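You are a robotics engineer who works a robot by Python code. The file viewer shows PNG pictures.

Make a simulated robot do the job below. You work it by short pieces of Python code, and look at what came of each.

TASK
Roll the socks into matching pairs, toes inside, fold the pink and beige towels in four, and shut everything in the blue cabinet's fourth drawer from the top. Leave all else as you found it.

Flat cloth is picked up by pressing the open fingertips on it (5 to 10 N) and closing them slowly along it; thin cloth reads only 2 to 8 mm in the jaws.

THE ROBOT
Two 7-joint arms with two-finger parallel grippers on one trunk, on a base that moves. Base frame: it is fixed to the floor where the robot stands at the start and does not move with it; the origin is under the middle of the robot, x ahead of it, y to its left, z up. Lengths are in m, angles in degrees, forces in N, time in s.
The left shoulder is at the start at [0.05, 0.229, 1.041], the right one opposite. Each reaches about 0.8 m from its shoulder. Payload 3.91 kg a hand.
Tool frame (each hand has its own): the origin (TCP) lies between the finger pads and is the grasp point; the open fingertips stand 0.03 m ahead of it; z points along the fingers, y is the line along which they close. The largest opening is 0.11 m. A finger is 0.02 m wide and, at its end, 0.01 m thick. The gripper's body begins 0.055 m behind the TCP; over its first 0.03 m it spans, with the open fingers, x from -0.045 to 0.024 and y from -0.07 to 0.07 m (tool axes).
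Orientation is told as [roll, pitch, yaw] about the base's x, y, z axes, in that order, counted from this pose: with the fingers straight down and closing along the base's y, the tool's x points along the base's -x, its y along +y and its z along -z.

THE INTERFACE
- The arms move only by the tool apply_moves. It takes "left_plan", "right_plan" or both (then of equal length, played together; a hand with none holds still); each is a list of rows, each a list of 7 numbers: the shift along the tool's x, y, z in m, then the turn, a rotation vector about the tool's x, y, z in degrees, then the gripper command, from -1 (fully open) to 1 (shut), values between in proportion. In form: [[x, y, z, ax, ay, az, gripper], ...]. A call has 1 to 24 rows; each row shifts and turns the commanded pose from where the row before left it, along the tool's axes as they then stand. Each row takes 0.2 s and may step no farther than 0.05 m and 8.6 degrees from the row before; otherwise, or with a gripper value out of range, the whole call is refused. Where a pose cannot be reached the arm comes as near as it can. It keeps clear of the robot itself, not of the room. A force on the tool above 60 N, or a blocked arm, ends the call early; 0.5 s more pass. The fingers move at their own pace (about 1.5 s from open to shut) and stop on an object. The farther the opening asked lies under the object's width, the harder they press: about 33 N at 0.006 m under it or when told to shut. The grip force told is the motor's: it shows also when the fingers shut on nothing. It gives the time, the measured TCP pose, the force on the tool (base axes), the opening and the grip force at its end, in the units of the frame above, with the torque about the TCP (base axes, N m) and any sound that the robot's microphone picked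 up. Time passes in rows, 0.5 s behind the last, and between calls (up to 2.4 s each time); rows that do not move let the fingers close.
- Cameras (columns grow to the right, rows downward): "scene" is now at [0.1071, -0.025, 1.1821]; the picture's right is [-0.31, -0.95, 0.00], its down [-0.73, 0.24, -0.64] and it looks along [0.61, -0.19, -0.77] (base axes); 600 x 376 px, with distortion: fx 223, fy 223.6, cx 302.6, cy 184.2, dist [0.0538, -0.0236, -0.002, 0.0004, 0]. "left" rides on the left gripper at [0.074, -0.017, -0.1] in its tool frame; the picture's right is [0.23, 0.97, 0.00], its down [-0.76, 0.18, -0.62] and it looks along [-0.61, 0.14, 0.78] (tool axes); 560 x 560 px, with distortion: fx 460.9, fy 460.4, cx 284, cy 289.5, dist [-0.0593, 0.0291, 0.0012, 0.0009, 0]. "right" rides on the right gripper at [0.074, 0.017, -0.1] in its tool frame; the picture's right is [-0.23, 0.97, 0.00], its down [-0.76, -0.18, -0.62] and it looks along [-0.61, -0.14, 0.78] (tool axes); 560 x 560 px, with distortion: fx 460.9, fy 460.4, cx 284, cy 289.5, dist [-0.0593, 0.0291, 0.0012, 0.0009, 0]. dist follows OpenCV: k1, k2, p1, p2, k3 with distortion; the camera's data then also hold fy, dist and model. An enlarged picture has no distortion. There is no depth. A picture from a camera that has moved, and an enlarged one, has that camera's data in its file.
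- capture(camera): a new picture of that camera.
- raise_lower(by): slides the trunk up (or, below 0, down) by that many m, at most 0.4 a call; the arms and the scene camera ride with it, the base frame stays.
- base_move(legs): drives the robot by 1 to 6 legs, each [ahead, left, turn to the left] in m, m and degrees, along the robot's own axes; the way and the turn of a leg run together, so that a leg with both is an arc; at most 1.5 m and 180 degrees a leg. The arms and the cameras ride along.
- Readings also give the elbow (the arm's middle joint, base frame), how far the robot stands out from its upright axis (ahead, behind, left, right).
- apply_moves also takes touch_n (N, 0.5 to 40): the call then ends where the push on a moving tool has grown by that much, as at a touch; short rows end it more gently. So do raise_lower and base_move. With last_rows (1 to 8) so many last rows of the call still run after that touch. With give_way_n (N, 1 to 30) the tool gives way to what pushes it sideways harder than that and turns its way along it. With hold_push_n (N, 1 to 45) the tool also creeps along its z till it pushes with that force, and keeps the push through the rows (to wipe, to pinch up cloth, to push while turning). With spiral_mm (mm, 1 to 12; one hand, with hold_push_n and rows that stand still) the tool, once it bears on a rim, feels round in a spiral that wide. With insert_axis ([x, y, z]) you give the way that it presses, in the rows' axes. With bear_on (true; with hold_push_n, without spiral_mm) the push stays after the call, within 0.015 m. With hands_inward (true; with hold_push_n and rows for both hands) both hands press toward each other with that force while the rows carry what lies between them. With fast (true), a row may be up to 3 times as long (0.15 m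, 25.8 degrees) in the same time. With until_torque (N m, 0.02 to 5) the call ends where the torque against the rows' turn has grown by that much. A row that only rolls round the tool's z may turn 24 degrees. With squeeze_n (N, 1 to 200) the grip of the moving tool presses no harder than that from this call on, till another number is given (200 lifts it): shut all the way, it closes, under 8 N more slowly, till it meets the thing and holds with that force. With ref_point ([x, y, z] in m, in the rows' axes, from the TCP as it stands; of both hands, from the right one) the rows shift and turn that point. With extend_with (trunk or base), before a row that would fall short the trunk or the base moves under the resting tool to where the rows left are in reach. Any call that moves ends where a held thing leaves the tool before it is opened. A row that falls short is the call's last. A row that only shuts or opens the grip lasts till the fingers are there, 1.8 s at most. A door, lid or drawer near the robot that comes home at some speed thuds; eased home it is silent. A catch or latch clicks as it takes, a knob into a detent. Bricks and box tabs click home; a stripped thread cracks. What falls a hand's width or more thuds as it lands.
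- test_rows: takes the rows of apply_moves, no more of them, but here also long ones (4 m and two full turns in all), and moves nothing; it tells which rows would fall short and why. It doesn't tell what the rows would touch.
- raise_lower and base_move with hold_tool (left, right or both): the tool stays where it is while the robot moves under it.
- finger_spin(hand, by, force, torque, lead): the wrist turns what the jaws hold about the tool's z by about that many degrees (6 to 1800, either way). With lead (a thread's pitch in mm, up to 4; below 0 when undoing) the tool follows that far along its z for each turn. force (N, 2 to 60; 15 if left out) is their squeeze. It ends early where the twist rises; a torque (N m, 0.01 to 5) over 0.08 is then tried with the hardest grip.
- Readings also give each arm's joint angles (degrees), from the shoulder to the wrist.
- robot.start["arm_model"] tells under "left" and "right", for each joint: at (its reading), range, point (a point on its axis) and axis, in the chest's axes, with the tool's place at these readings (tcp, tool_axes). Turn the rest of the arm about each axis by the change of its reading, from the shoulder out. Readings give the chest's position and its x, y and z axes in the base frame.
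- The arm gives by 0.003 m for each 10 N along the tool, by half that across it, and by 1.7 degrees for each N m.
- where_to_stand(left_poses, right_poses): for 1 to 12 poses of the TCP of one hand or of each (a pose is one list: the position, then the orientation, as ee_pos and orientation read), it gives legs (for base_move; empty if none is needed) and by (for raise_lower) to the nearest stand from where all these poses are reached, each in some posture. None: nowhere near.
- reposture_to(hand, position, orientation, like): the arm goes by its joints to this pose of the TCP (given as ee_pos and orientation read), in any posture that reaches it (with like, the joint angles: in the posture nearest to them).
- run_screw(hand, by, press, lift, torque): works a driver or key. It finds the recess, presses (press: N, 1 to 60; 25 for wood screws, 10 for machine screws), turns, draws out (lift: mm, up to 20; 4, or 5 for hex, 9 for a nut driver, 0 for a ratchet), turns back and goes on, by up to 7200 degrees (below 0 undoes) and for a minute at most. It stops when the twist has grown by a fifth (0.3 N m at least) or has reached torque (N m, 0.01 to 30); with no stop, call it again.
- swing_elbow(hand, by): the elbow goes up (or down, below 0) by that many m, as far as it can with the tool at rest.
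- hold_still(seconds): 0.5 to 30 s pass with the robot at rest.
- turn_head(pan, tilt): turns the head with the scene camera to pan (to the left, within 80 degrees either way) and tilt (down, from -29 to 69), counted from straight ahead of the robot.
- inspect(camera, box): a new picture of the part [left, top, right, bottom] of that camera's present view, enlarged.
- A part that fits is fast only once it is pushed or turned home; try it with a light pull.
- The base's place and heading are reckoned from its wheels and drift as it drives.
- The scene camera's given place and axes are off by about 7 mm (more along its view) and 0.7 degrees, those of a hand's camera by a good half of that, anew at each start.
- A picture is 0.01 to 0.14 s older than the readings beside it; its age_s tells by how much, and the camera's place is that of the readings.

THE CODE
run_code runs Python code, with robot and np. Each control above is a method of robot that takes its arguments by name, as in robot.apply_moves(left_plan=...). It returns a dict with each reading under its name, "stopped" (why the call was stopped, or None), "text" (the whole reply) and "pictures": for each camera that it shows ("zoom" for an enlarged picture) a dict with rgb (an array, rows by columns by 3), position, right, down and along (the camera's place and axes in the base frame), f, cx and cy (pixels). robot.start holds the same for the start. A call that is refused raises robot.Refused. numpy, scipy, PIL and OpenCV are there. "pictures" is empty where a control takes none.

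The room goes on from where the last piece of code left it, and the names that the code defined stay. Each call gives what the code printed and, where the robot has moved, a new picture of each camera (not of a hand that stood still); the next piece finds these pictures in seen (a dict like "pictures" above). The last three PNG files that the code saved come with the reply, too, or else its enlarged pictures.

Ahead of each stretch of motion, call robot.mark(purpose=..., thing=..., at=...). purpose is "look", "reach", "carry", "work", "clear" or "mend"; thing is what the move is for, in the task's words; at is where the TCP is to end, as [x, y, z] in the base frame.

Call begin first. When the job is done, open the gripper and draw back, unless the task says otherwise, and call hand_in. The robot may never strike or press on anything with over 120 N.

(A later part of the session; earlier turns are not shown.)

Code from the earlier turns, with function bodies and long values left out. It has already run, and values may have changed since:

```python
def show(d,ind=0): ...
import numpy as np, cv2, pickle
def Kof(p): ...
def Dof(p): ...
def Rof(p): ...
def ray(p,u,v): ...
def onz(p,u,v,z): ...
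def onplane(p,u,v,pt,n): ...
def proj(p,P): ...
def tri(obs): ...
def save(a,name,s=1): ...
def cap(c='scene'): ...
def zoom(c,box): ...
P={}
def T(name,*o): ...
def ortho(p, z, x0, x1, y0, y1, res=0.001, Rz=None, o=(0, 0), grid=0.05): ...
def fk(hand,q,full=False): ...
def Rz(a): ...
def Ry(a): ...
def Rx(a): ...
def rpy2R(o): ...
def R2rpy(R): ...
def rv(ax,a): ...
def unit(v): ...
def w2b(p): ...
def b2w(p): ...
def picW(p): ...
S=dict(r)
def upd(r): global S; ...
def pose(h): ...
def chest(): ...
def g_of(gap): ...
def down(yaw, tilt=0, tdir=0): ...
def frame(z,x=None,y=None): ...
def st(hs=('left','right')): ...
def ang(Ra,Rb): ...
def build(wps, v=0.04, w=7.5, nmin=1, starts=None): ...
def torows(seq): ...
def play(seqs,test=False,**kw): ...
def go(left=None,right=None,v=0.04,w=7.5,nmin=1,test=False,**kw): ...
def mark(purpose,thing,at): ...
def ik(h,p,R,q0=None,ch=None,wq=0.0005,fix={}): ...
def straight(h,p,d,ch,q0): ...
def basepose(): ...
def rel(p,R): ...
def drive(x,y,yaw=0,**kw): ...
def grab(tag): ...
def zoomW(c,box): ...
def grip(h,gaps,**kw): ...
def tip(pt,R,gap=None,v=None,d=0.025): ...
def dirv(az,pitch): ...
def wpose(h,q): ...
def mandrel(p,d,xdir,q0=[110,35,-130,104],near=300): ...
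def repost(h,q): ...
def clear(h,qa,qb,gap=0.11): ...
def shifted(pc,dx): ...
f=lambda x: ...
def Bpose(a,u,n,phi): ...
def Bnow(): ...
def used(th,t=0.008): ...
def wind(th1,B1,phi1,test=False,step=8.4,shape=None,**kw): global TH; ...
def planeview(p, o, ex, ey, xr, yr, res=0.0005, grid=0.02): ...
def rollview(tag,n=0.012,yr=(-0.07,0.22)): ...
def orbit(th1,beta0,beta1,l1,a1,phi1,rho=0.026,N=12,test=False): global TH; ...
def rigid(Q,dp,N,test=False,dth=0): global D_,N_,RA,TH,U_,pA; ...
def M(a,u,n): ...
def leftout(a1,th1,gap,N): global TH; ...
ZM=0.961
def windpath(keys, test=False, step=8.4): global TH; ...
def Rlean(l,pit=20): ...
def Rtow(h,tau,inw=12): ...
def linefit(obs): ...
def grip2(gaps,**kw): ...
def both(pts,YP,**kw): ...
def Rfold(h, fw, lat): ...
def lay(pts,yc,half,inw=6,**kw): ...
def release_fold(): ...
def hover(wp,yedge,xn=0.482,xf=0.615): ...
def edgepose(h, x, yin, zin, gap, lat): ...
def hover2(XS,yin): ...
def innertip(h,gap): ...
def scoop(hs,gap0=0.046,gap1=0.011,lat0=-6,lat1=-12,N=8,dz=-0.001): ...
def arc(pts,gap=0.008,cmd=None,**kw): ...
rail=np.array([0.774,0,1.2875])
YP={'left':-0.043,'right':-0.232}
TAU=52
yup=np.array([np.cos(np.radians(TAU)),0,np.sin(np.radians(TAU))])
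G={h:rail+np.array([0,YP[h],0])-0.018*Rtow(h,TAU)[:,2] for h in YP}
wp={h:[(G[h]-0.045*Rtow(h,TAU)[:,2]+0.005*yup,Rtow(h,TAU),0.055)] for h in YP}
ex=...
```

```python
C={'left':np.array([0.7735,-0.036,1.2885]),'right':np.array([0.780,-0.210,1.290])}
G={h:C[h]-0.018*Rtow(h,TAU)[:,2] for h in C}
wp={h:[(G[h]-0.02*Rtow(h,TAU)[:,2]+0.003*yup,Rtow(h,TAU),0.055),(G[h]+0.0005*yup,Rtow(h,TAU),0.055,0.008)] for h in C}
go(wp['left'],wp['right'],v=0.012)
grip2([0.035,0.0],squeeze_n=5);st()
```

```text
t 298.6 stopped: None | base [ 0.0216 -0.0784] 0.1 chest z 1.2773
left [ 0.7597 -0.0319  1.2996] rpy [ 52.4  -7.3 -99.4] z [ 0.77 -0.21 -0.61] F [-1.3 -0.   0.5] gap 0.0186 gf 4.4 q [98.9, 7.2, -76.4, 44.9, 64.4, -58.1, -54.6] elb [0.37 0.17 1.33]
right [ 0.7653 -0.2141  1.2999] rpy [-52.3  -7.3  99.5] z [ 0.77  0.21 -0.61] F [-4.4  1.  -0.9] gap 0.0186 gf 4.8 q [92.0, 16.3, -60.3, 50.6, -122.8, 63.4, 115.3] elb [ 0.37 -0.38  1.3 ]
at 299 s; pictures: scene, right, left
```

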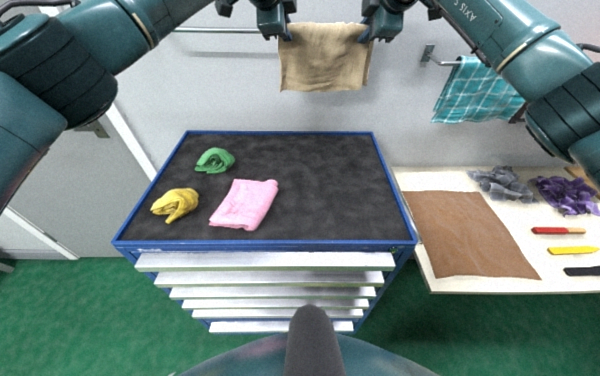

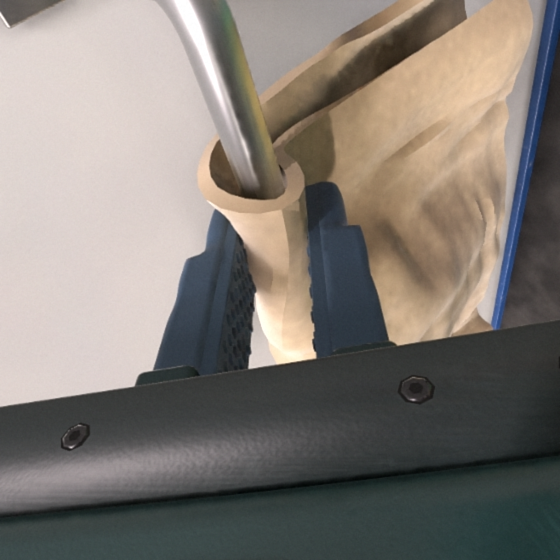

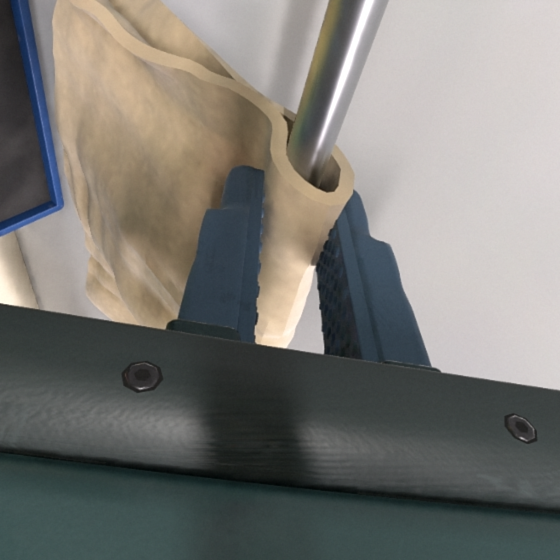

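```python
back=np.array([-np.sin(np.radians(TAU)),0,np.cos(np.radians(TAU))])
mark('work','beige towel, drawn off the rail',G['left']+0.025*back)
wp={h:[(pose(h)[0]+0.025*back,None,None)] for h in C}
go(wp['left'],wp['right'],v=0.002);st()
```

```text
t 302.1 stopped: None | base [ 0.0216 -0.0784] 0.1 chest z 1.2774
left [ 0.7402 -0.0312  1.3158] rpy [ 52.7  -7.3 -99.6] z [ 0.77 -0.21 -0.6 ] F [ 0.2 -0.7  0.8] gap 0.0061 gf 11.1 q [100.0, 10.6, -76.1, 52.9, 63.3, -61.3, -50.4] elb [0.37 0.19 1.34]
right [ 0.7457 -0.2143  1.319 ] rpy [-52.9  -7.2  99.6] z [ 0.77  0.21 -0.6 ] F [ 0.2  1.1 -0.3] gap 0.008 gf 5.2 q [92.5, 19.4, -60.0, 57.9, -123.2, 66.8, 118.8] elb [ 0.37 -0.39  1.3 ]
at 302 s; pictures: scene, right, left
```

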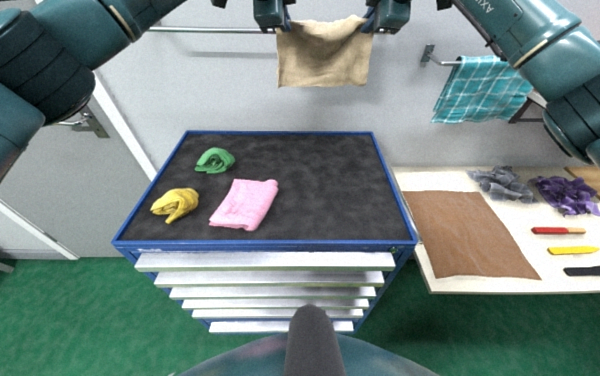

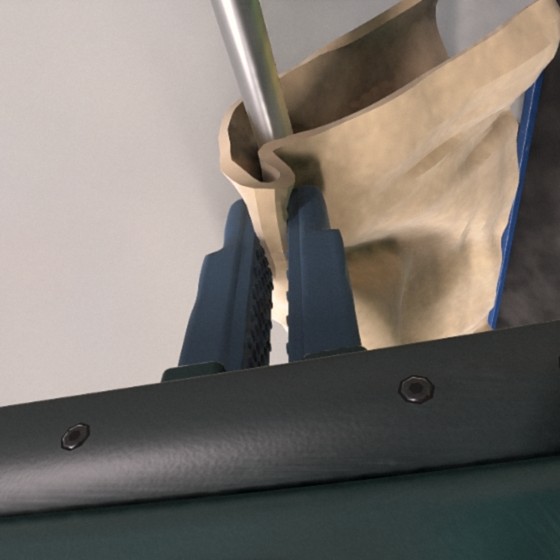

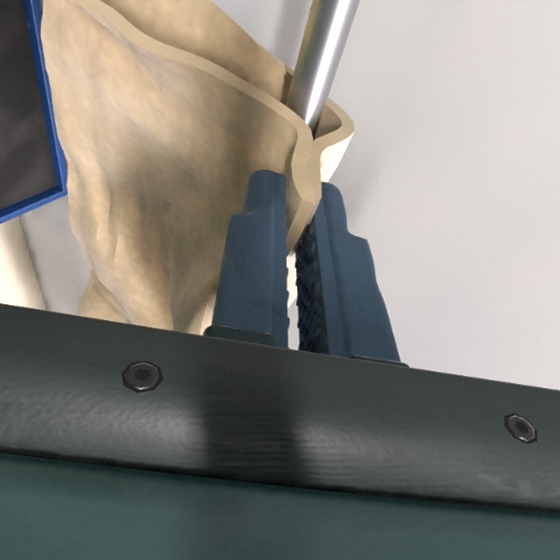

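```python
grab('62');z=zoomW('scene',[190,120,430,260]);save(ortho(z,ZM+0.01,0.38,0.88,-0.36,0.2,0.0007,grid=0.02),'b.png')
grip2([0.0],squeeze_n=15)
YT={h:pose(h)[0][1] for h in C}
pl,Rl=pose('left');pr,Rr=pose('right');tl=pl+0.02*Rl[:,2];tr=pr+0.02*Rr[:,2];HALF=(tl[1]-tr[1])/2+0.006;print(HALF)
wp={}
for h,s in(('left',1),('right',-1)):
    dx=0.003*(-s)
    wp[h]=[((x+dx,YT[h]+dy,z_),Rtow(h,tau),None) for x,dy,z_,tau in [(0.722,0,1.372,57),(0.69,0,1.447,63),(0.65,-0.005,1.475,65),(0.612,-0.015,1.42,64),(0.61,-0.03,1.28,58)]]
    R=Rtow(h,50,6);wp[h].append((np.array([0.655,-0.155+s*HALF,ZM+0.19])-0.028*R[:,2],R,None,0.02))
go(wp['left'],wp['right'],v=0.025,test=True)
mark('carry','beige towel',wp['left'][-1][0])
go(wp['left'],wp['right'],v=0.025);st()
grab('63');z=zoomW('scene',[250,70,420,220]);save(z['rgb'],'a.png',1.5);P['z63']=z
```

```text
0.09327840251878095
22 rows; every row is in reach
t 309.3 stopped: None | base [ 0.0216 -0.0784] 0.1 chest z 1.2774
left [ 0.6331 -0.0593  1.1686] rpy [ 50.   -4.  -94.5] z [ 0.76 -0.1  -0.64] F [-0.2 -0.7  0.6] gap 0.0057 gf 16.6 q [90.8, 19.7, -88.7, 89.9, 44.6, -70.1, -14.7] elb [0.37 0.24 1.28]
right [ 0.6339 -0.2497  1.1662] rpy [-50.   -3.9  94.6] z [ 0.76  0.11 -0.64] F [-0.   1.2 -0.5] gap 0.0057 gf 16.1 q [73.6, 41.3, -66.2, 100.6, -137.2, 70.3, 144.7] elb [ 0.31 -0.5   1.22]
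at 310 s; pictures: scene, right, left, b.png, a.png
```

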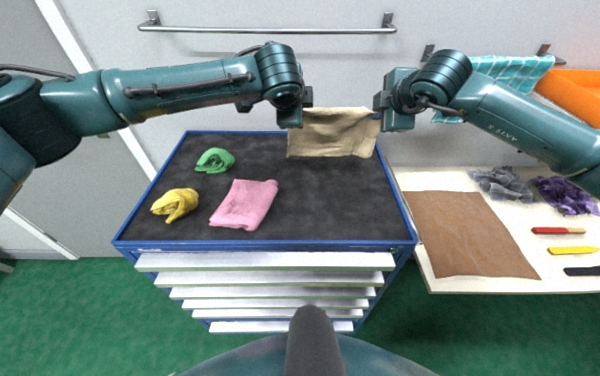

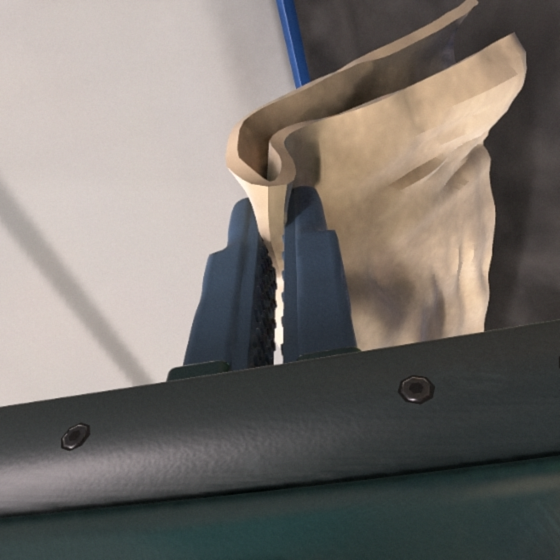

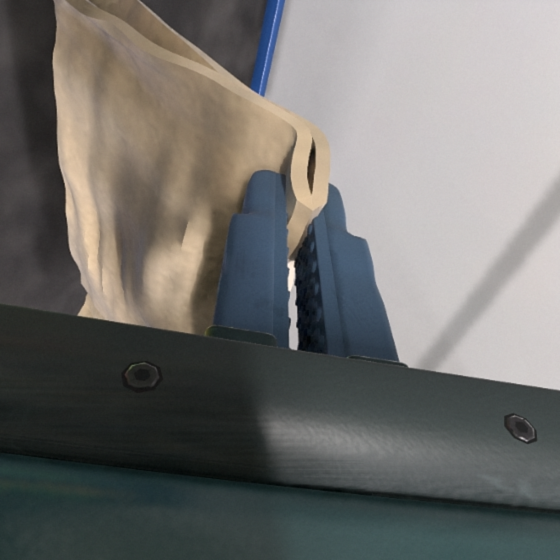

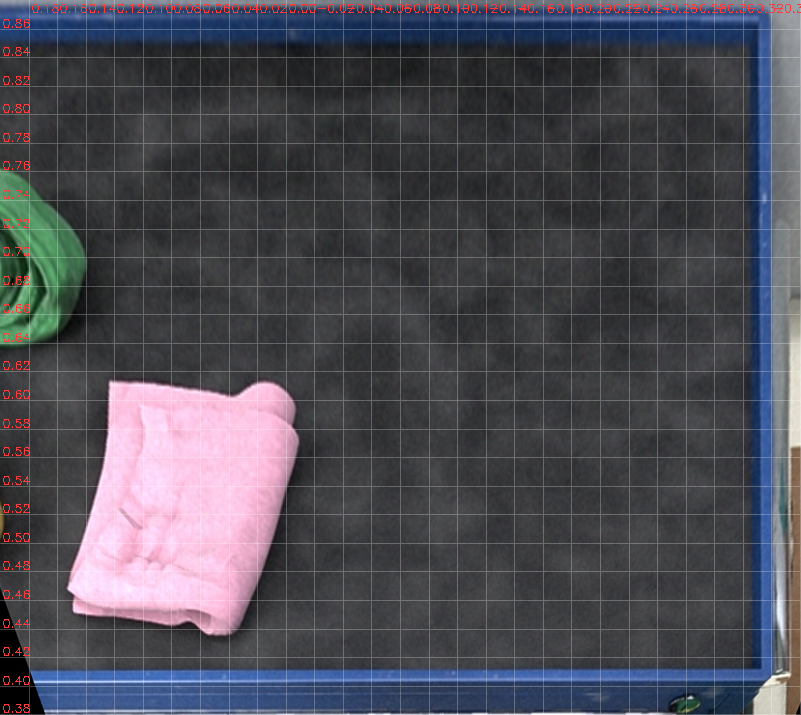

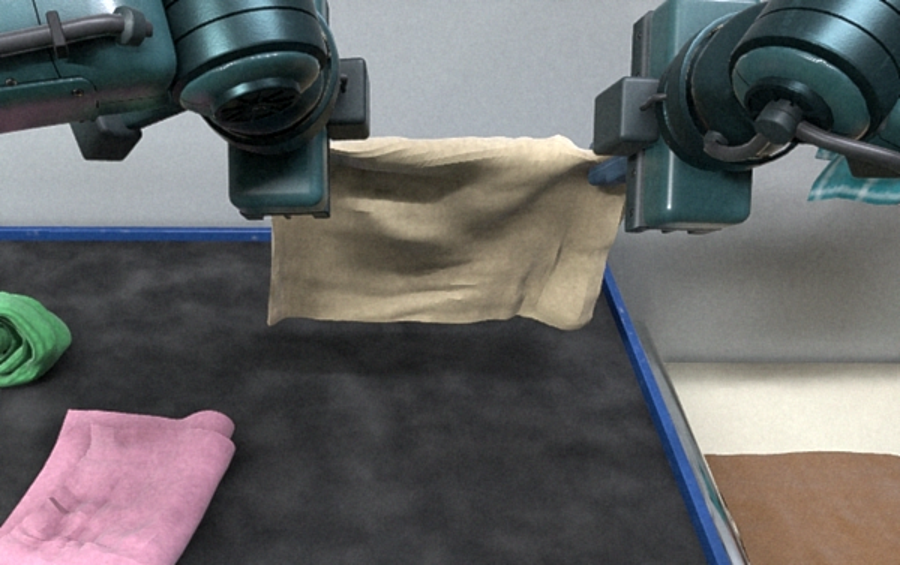

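```python
LP2=[(0.652,ZM+0.168,49,0.012),(0.612,ZM+0.14,47,0.015),(0.56,ZM+0.098,44,0.015),(0.505,ZM+0.048,41,0.015),(0.474,ZM+0.017,38,0.012)]
mark('carry','beige towel',(0.457,-0.06,1.0))
lay(LP2,-0.155,HALF);st()
grab('64');z=zoomW('scene',[250,110,420,250]);save(z['rgb'],'a.png',1.5)
```

```text
t 314.0 stopped: None | base [ 0.0216 -0.0784] 0.1 chest z 1.2775
left [ 0.457  -0.0582  1.0004] rpy [ 38.2  -4.5 -93.8] z [ 0.61 -0.1  -0.78] F [-0.1 -0.6  0.6] gap 0.0057 gf 16.2 q [75.0, 24.0, -100.5, 116.8, 31.2, -81.0, 9.1] elb [0.35 0.26 1.2 ]
right [ 0.4569 -0.2507  1.0004] rpy [-38.3  -5.   93.7] z [ 0.61  0.11 -0.78] F [0.1 1.1 0.1] gap 0.0053 gf 16.5 q [51.2, 54.5, -75.1, 128.6, -152.9, 72.5, 165.0] elb [ 0.23 -0.55  1.16]
at 314 s; pictures: scene, right, left, a.png
```

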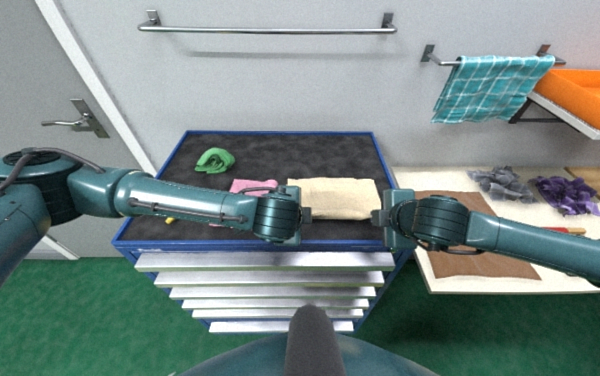

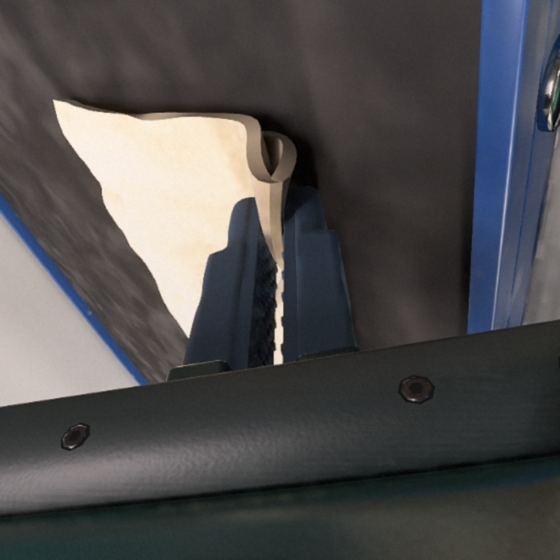

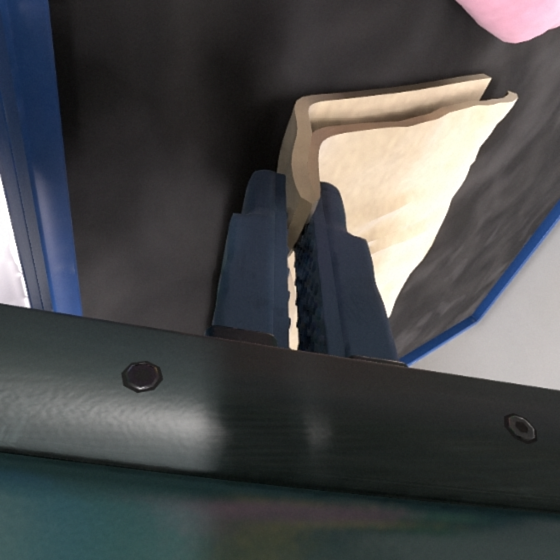

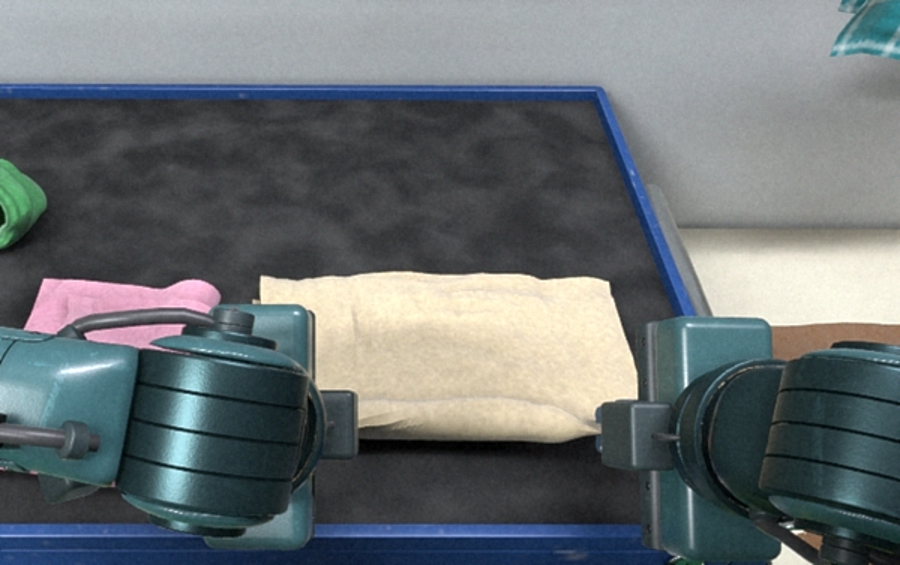

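```python
mark('clear','beige towel',pose('left')[0]+np.array([-0.022,0,0.04]))
wp=release_fold();go(wp['left'],wp['right'],v=0.02);st()
grab('65')
save(np.hstack([ortho(P[k],ZM+0.005,0.40,0.66,-0.34,0.02,0.0006,grid=0.02) for k in('l65','r65')]),'b.png')
```

```text
t 316.1 stopped: None | base [ 0.0216 -0.0784] 0.1 chest z 1.2775
left [ 0.4357 -0.0581  1.0411] rpy [ 38.2  -4.6 -93.8] z [ 0.61 -0.1  -0.78] F [-0.  -0.4  0.3] gap 0.0247 gf 0.1 q [77.8, 24.3, -96.7, 123.5, 35.7, -87.5, 10.0] elb [0.35 0.26 1.21]
right [ 0.4349 -0.25    1.0404] rpy [-38.3  -4.9  93.2] z [ 0.62  0.1  -0.78] F [ 0.1  1.  -0.6] gap 0.0243 gf 0.2 q [54.9, 56.4, -73.3, 136.0, -148.2, 79.2, 166.8] elb [ 0.23 -0.56  1.17]
at 316 s; pictures: scene, right, left, b.png
```

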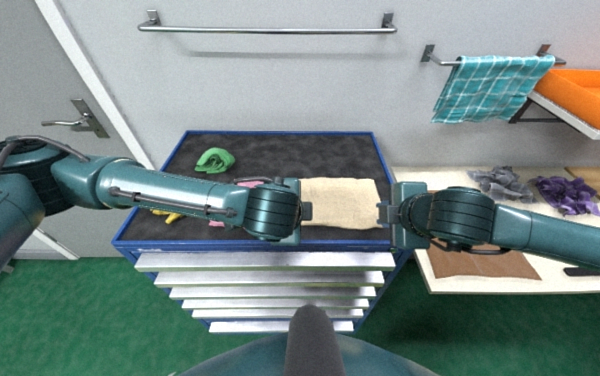

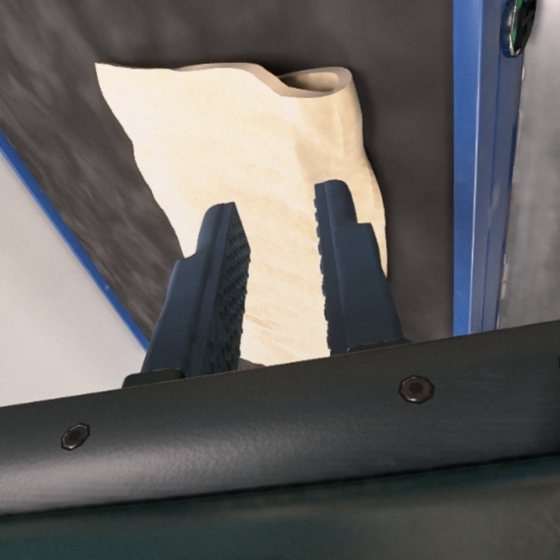

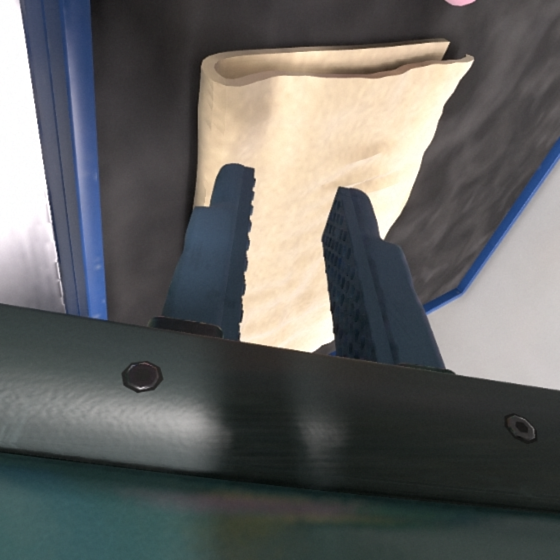

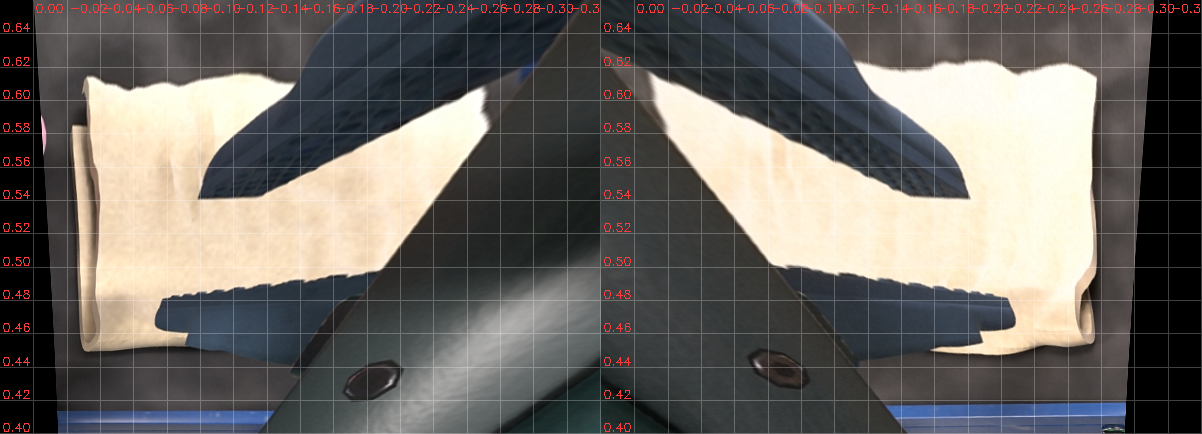

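```python
XS={'left':0.468,'right':0.576}
wp=hover2(XS,-0.235)
ex={h:wp[h]+[edgepose(h,XS[h],-0.24,ZM+0.004,0.046,-6)+(None,),edgepose(h,XS[h],-0.24,ZM+0.004,0.012,-12)+(None,),edgepose(h,XS[h],-0.15,ZM+0.08,0.012,10)+(None,),edgepose(h,XS[h],-0.06,ZM+0.015,0.012,28)+(None,),edgepose(h,XS[h],-0.03,ZM+0.05,0.025,20)+(None,)] for h in wp}
t=go(ex['left'],ex['right'],v=0.03,test=True)
if 'every row' in t['text']:
    mark('reach','right edge of the beige towel',wp['left'][-1][0])
    go(wp['left'],wp['right'],v=0.03);st()
    grab('66')
    save(np.hstack([ortho(P[k],ZM+0.005,0.42,0.66,-0.34,-0.14,0.0004,grid=0.02) for k in('l66','r66')]),'b.png')
```

```text
25 rows; every row is in reach
t 319.2 stopped: None | base [ 0.0216 -0.0784] 0.1 chest z 1.2769
left [ 0.44   -0.2579  1.0383] rpy [  6.  -34.8   0.3] z [ 0.57  0.11 -0.82] F [-0.3 -0.2  0.6] gap 0.0456 gf 0.0 q [60.9, -21.5, -79.7, 74.9, 21.7, -105.9, 83.7] elb [0.32 0.02 1.14]
right [ 0.5539 -0.2572  1.0398] rpy [  -5.8   22.1 -179.4] z [ 0.37  0.1  -0.92] F [ 0.1  0.3 -0.3] gap 0.0456 gf 0.1 q [76.1, 45.1, -83.0, 101.2, -115.4, 71.9, 56.6] elb [ 0.3  -0.51  1.22]
at 319 s; pictures: scene, right, left, b.png
```

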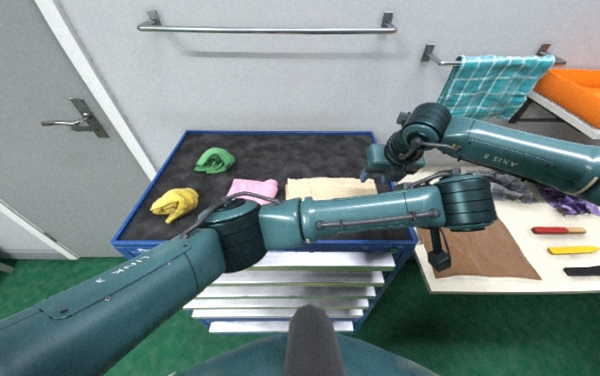

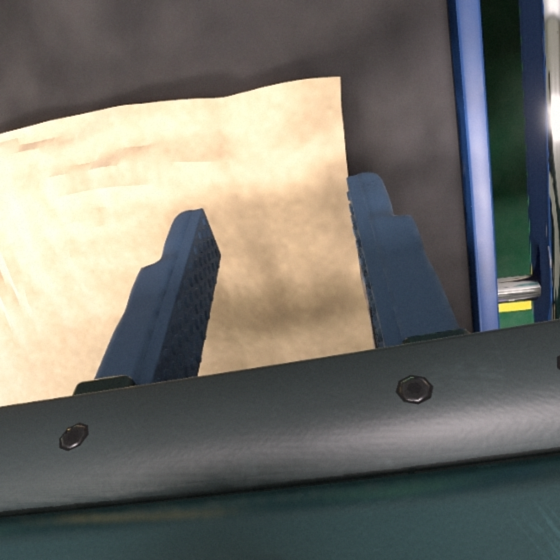

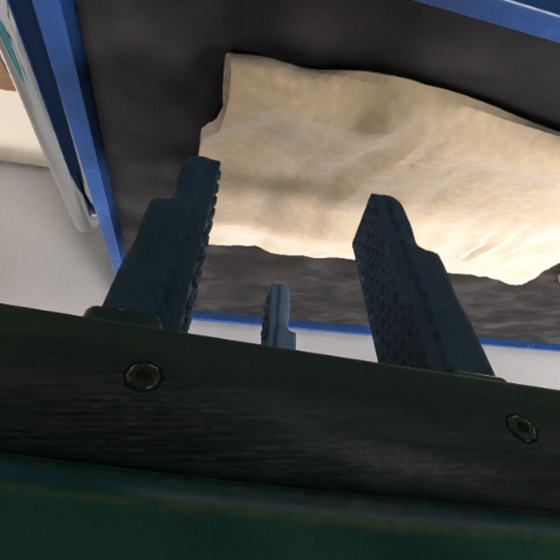

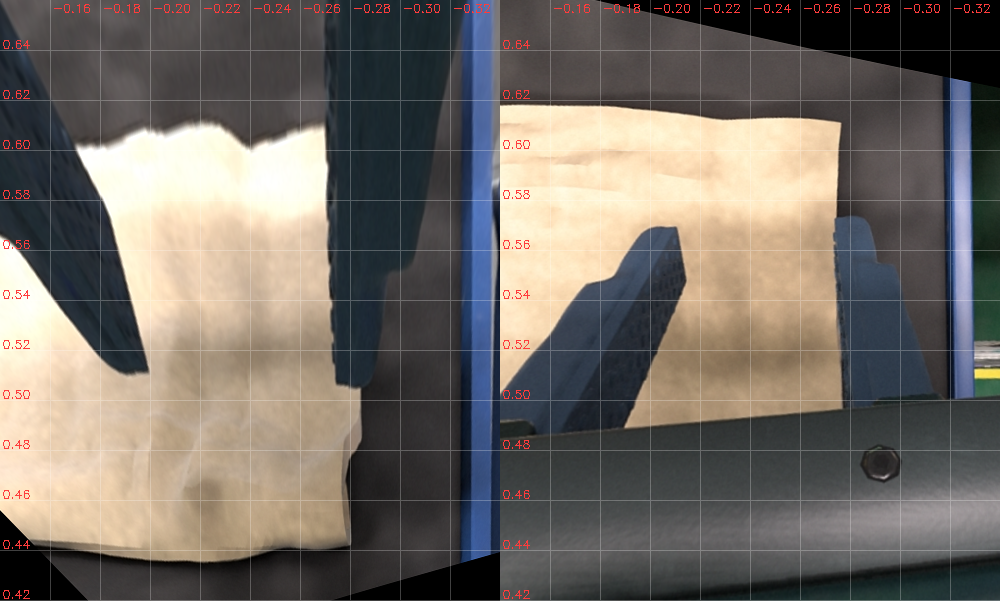

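```python
XS={'left':0.461,'right':0.572};YIN={'left':-0.2385,'right':-0.2315};G0=0.049
wp={h:[edgepose(h,XS[h]-0.003,YIN[h]-0.001,ZM+(0.008 if h=='left' else 0.010),G0,-6)+(G0,)] for h in XS}
go(wp['left'],wp['right'],v=0.012)
g=g_of(G0);rows=[[0,0,0,0,0,0,g]]*6
upd(robot.apply_moves(left_plan=rows,right_plan=rows,hold_push_n=6,squeeze_n=200));st()
print([innertip(h,G0) for h in XS])
grab('67');save(np.hstack([P['l67']['rgb'],P['r67']['rgb']]),'a.png')
ok=all(S[h+'_force'][2]>2.5 for h in XS);print(ok)
if ok:
    mark('work','beige towel, second fold',pose('left')[0])
    scoop(['left','right'],gap0=G0);st()
    if all(S[h+'_finger_gap']>0.004 for h in XS):
        T0={h:innertip(h,0.008) for h in XS};print(T0)
        arc([(0.012,0.03,-8),(0.045,0.063,0)],v=0.012);st()
```

```text
t 322.4 stopped: None | base [ 0.0216 -0.0784] 0.1 chest z 1.2783
left [ 0.4479 -0.2662  0.9904] rpy [  6.  -35.   -0.1] z [ 0.57  0.1  -0.81] F [-1.3  0.1  4.6] gap 0.0486 gf 0.1 q [67.2, -22.4, -93.7, 67.4, 33.9, -93.8, 92.5] elb [0.33 0.01 1.17]
right [ 0.561  -0.259   0.9947] rpy [  -6.    22.1 -180. ] z [ 0.37  0.1  -0.92] F [-1.6 -0.9  5.8] gap 0.0486 gf 0.1 q [71.5, 43.5, -84.6, 96.8, -119.2, 66.5, 56.2] elb [ 0.3  -0.51  1.2 ]
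[array([ 0.4636, -0.2387,  0.9623]), array([ 0.5713, -0.2315,  0.9657])]
True
t 324.5 stopped: None | base [ 0.0216 -0.0784] 0.1 chest z 1.2782
left [ 0.4487 -0.2508  0.9905] rpy [ 11.9 -35.5  -0.3] z [ 0.57  0.2  -0.8 ] F [ 1.2 -2.   6.4] gap 0.0099 gf 30.9 q [67.3, -23.2, -94.4, 65.9, 34.1, -98.7, 92.5] elb [0.33 0.01 1.17]
right [ 0.5615 -0.2441  0.9953] rpy [-12.4  21.8 179.5] z [ 0.36  0.21 -0.91] F [-0.8 -1.   6.3] gap 0.0068 gf 18.3 q [69.8, 43.8, -82.6, 96.2, -115.5, 62.0, 53.4] elb [ 0.3  -0.51  1.2 ]
{'left': array([ 0.4653, -0.2408,  0.9615]), 'right': array([ 0.5722, -0.2339,  0.9652])}
t 326.4 stopped: None | base [ 0.0216 -0.0784] 0.1 chest z 1.2766
left [ 0.4486 -0.1994  1.0531] rpy [  0.3 -34.5   0.2] z [ 0.57  0.01 -0.82] F [ 0.2 -0.7  0.5] gap 0.008 gf 24.9 q [72.0, -5.9, -86.4, 93.3, 37.6, -99.9, 92.8] elb [0.36 0.1  1.18]
right [ 0.5607 -0.192   1.0562] rpy [   0.2   22.1 -179.6] z [ 0.38 -0.   -0.93] F [-0.   0.7  0. ] gap 0.0049 gf 32.5 q [79.4, 31.6, -83.9, 96.4, -119.1, 82.0, 65.2] elb [ 0.34 -0.45  1.23]
at 326 s; pictures: scene, right, left, a.png
```

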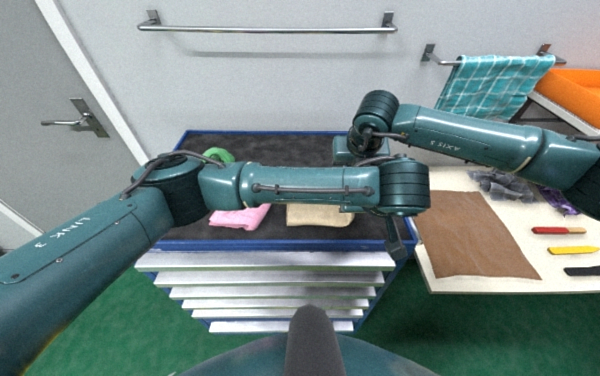

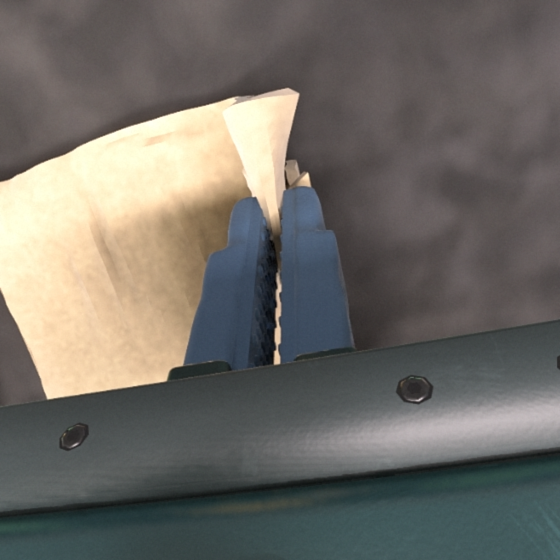

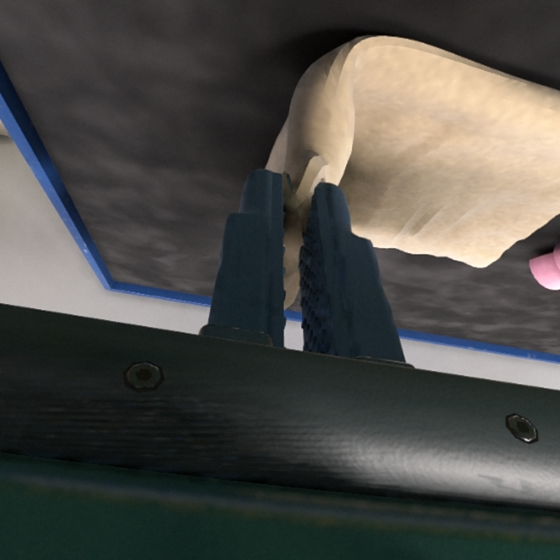

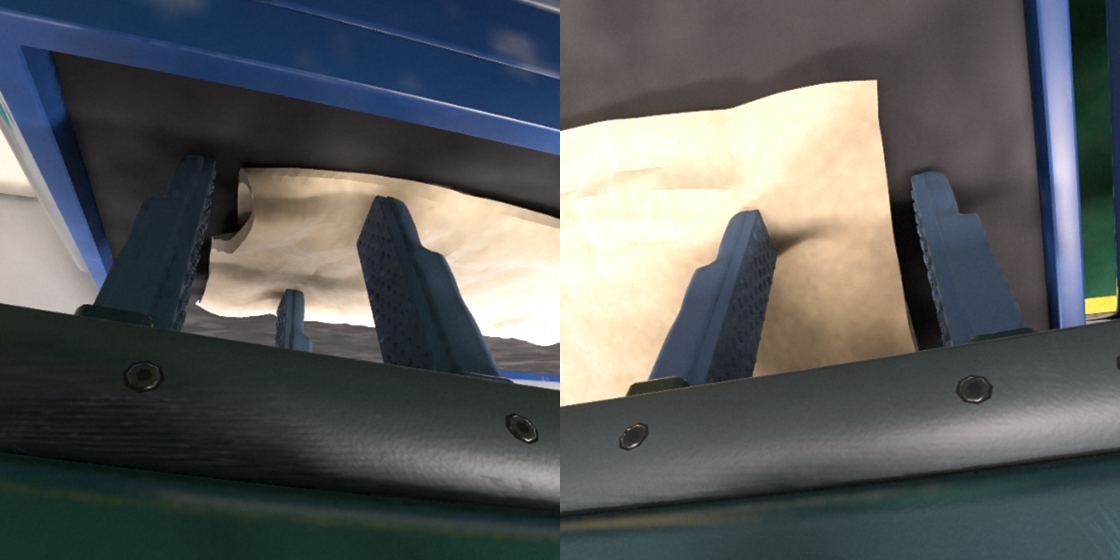

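```python
save(zoomW('right',[200,70,380,250])['rgb'],'a.png',1.3);save(zoomW('left',[200,20,460,320])['rgb'],'b.png',1.3)
save(zoomW('scene',[280,150,420,245])['rgb'],'c.png',1.4)
```

```text
at 326 s; pictures: a.png, b.png, c.png
```

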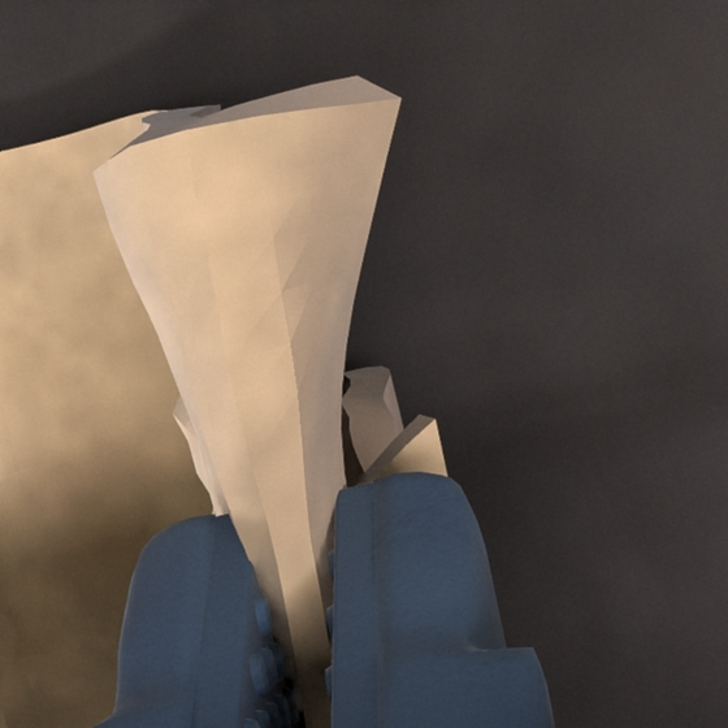

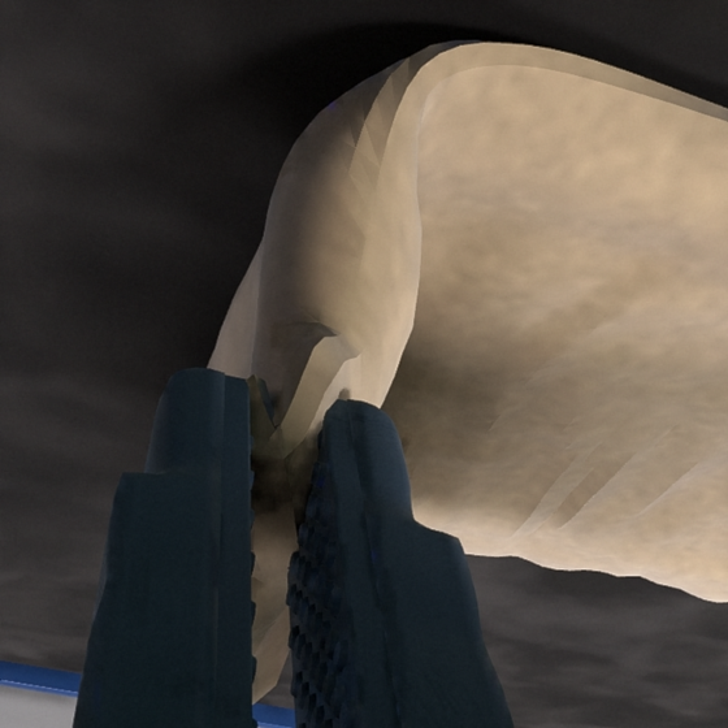

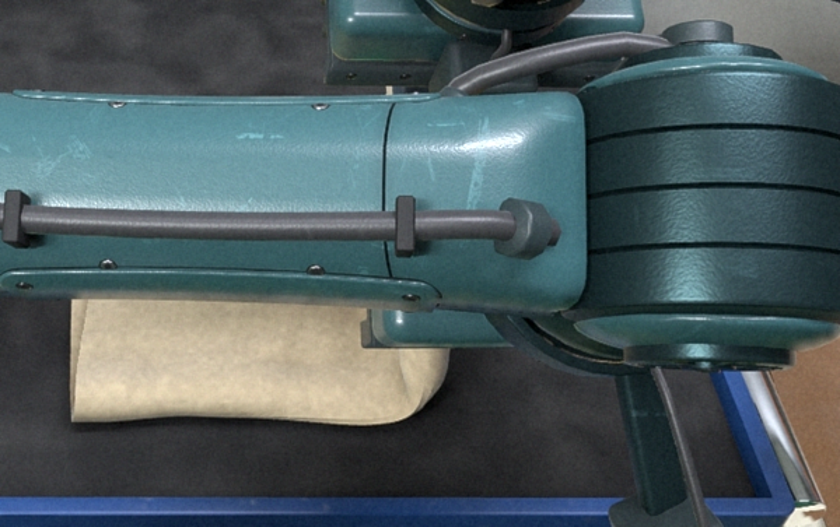

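```python
arc([(0.09,0.074,10),(0.138,0.054,21),(0.172,0.028,27)],v=0.012);st()
grab('68');z=zoomW('scene',[240,130,400,240]);save(z['rgb'],'a.png',1.4)
save(np.hstack([ortho(P[k],ZM+0.005,0.42,0.66,-0.19,0.01,0.0004,grid=0.02) for k in('l68','r68')]),'b.png')
```

```text
t 329.4 stopped: None | base [ 0.0216 -0.0784] 0.1 chest z 1.2781
left [ 0.4487 -0.0584  1.0183] rpy [-26.9 -35.2   0. ] z [ 0.51 -0.45 -0.73] F [ 1.4 -0.5  0.4] gap 0.0065 gf 20.1 q [60.0, 37.6, -82.8, 122.3, 33.1, -61.1, 81.1] elb [0.29 0.32 1.15]
right [ 0.5612 -0.0515  1.0225] rpy [  27.1   22.1 -179.9] z [ 0.34 -0.45 -0.82] F [-0.7 -0.1  1.6] gap 0.0049 gf 32.4 q [80.6, -10.6, -96.1, 56.1, -124.6, 99.6, 72.9] elb [ 0.37 -0.23  1.23]
at 329 s; pictures: scene, right, left, a.png, b.png
```

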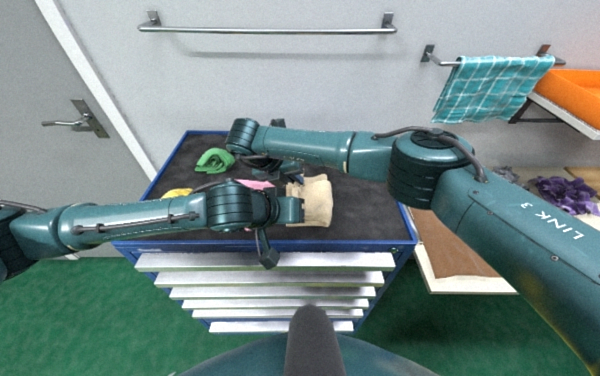

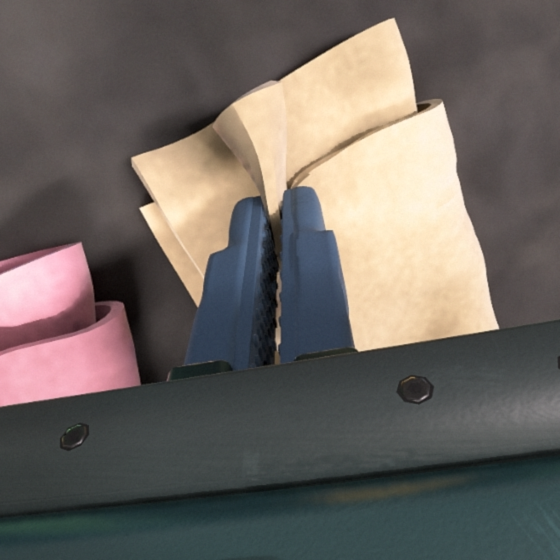

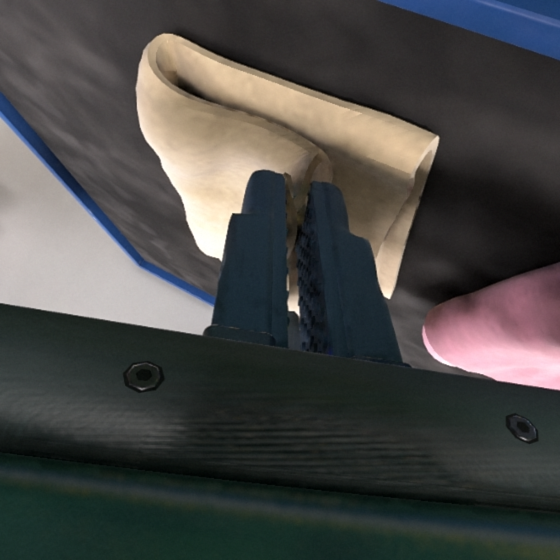

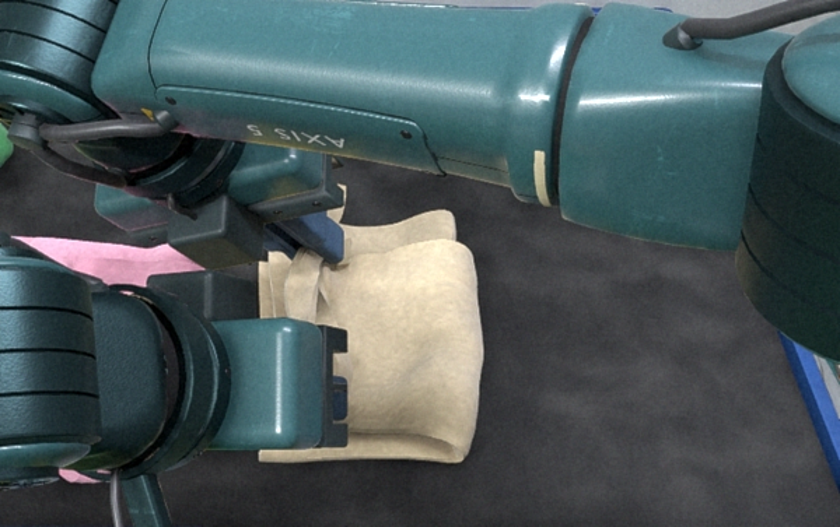

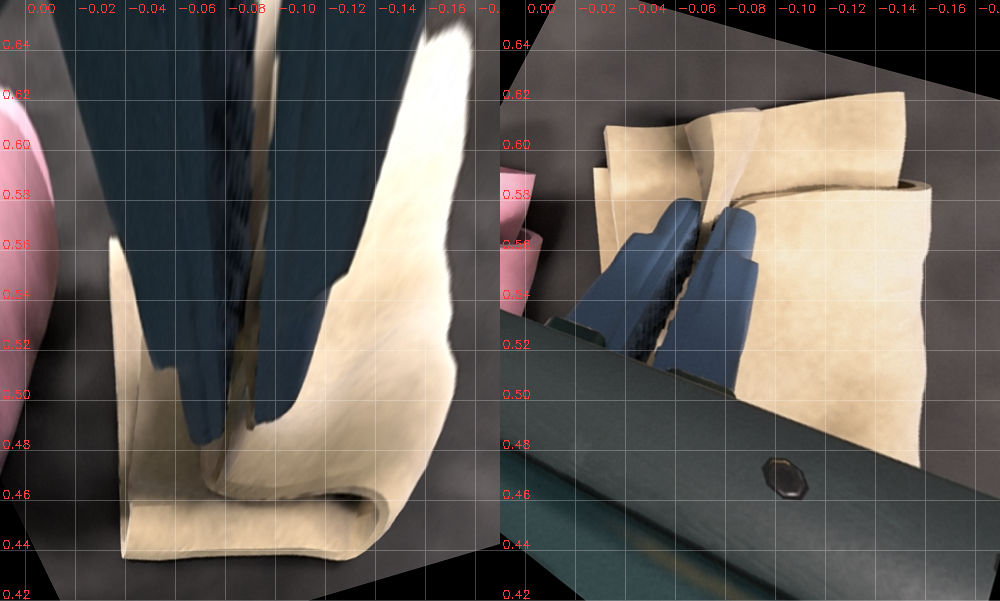

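```python
def arc2(pl_,pr_,gap=0.008,**kw):
    wp={h:[edgepose(h,T0[h][0],T0[h][1]+dy,T0[h][2]+dz,gap,lat)+(None,) for dy,dz,lat in pts] for h,pts in(('left',pl_),('right',pr_))}
    return go(wp['left'],wp['right'],**kw)
arc2([(0.163,0.021,28)],[(0.181,0.015,28)],v=0.005)
grip2([0.022])
mark('clear','beige towel',(0.45,-0.02,1.1))
arc2([(0.187,0.022,27),(0.21,0.032,22),(0.225,0.07,12),(0.23,0.12,0)],[(0.203,0.02,27),(0.223,0.034,22),(0.235,0.07,12),(0.235,0.12,0)],gap=0.022,v=0.012);st()
grab('69');z=zoomW('scene',[260,150,380,245]);save(z['rgb'],'a.png',1.4)
save(np.hstack([ortho(P[k],ZM+0.012,0.42,0.66,-0.19,0.01,0.0004,grid=0.02) for k in('l69','r69')]),'b.png')
```

```text
t 334.1 stopped: None | base [ 0.0216 -0.0784] 0.1 chest z 1.2766
left [ 0.448  -0.0217  1.1118] rpy [  0.  -35.3  -0.2] z [ 0.58 -0.   -0.82] F [-0.1 -0.6  0.1] gap 0.0217 gf 0.1 q [76.7, 27.2, -79.1, 124.7, 46.9, -101.6, 88.2] elb [0.35 0.27 1.21]
right [ 0.5616 -0.01    1.1173] rpy [  0.1  22.  179.9] z [ 0.37 -0.   -0.93] F [0.3 0.8 0. ] gap 0.0217 gf 0.1 q [86.0, -0.2, -81.1, 72.4, -117.5, 90.3, 70.8] elb [ 0.38 -0.29  1.26]
at 334 s; pictures: scene, right, left, a.png, b.png
```

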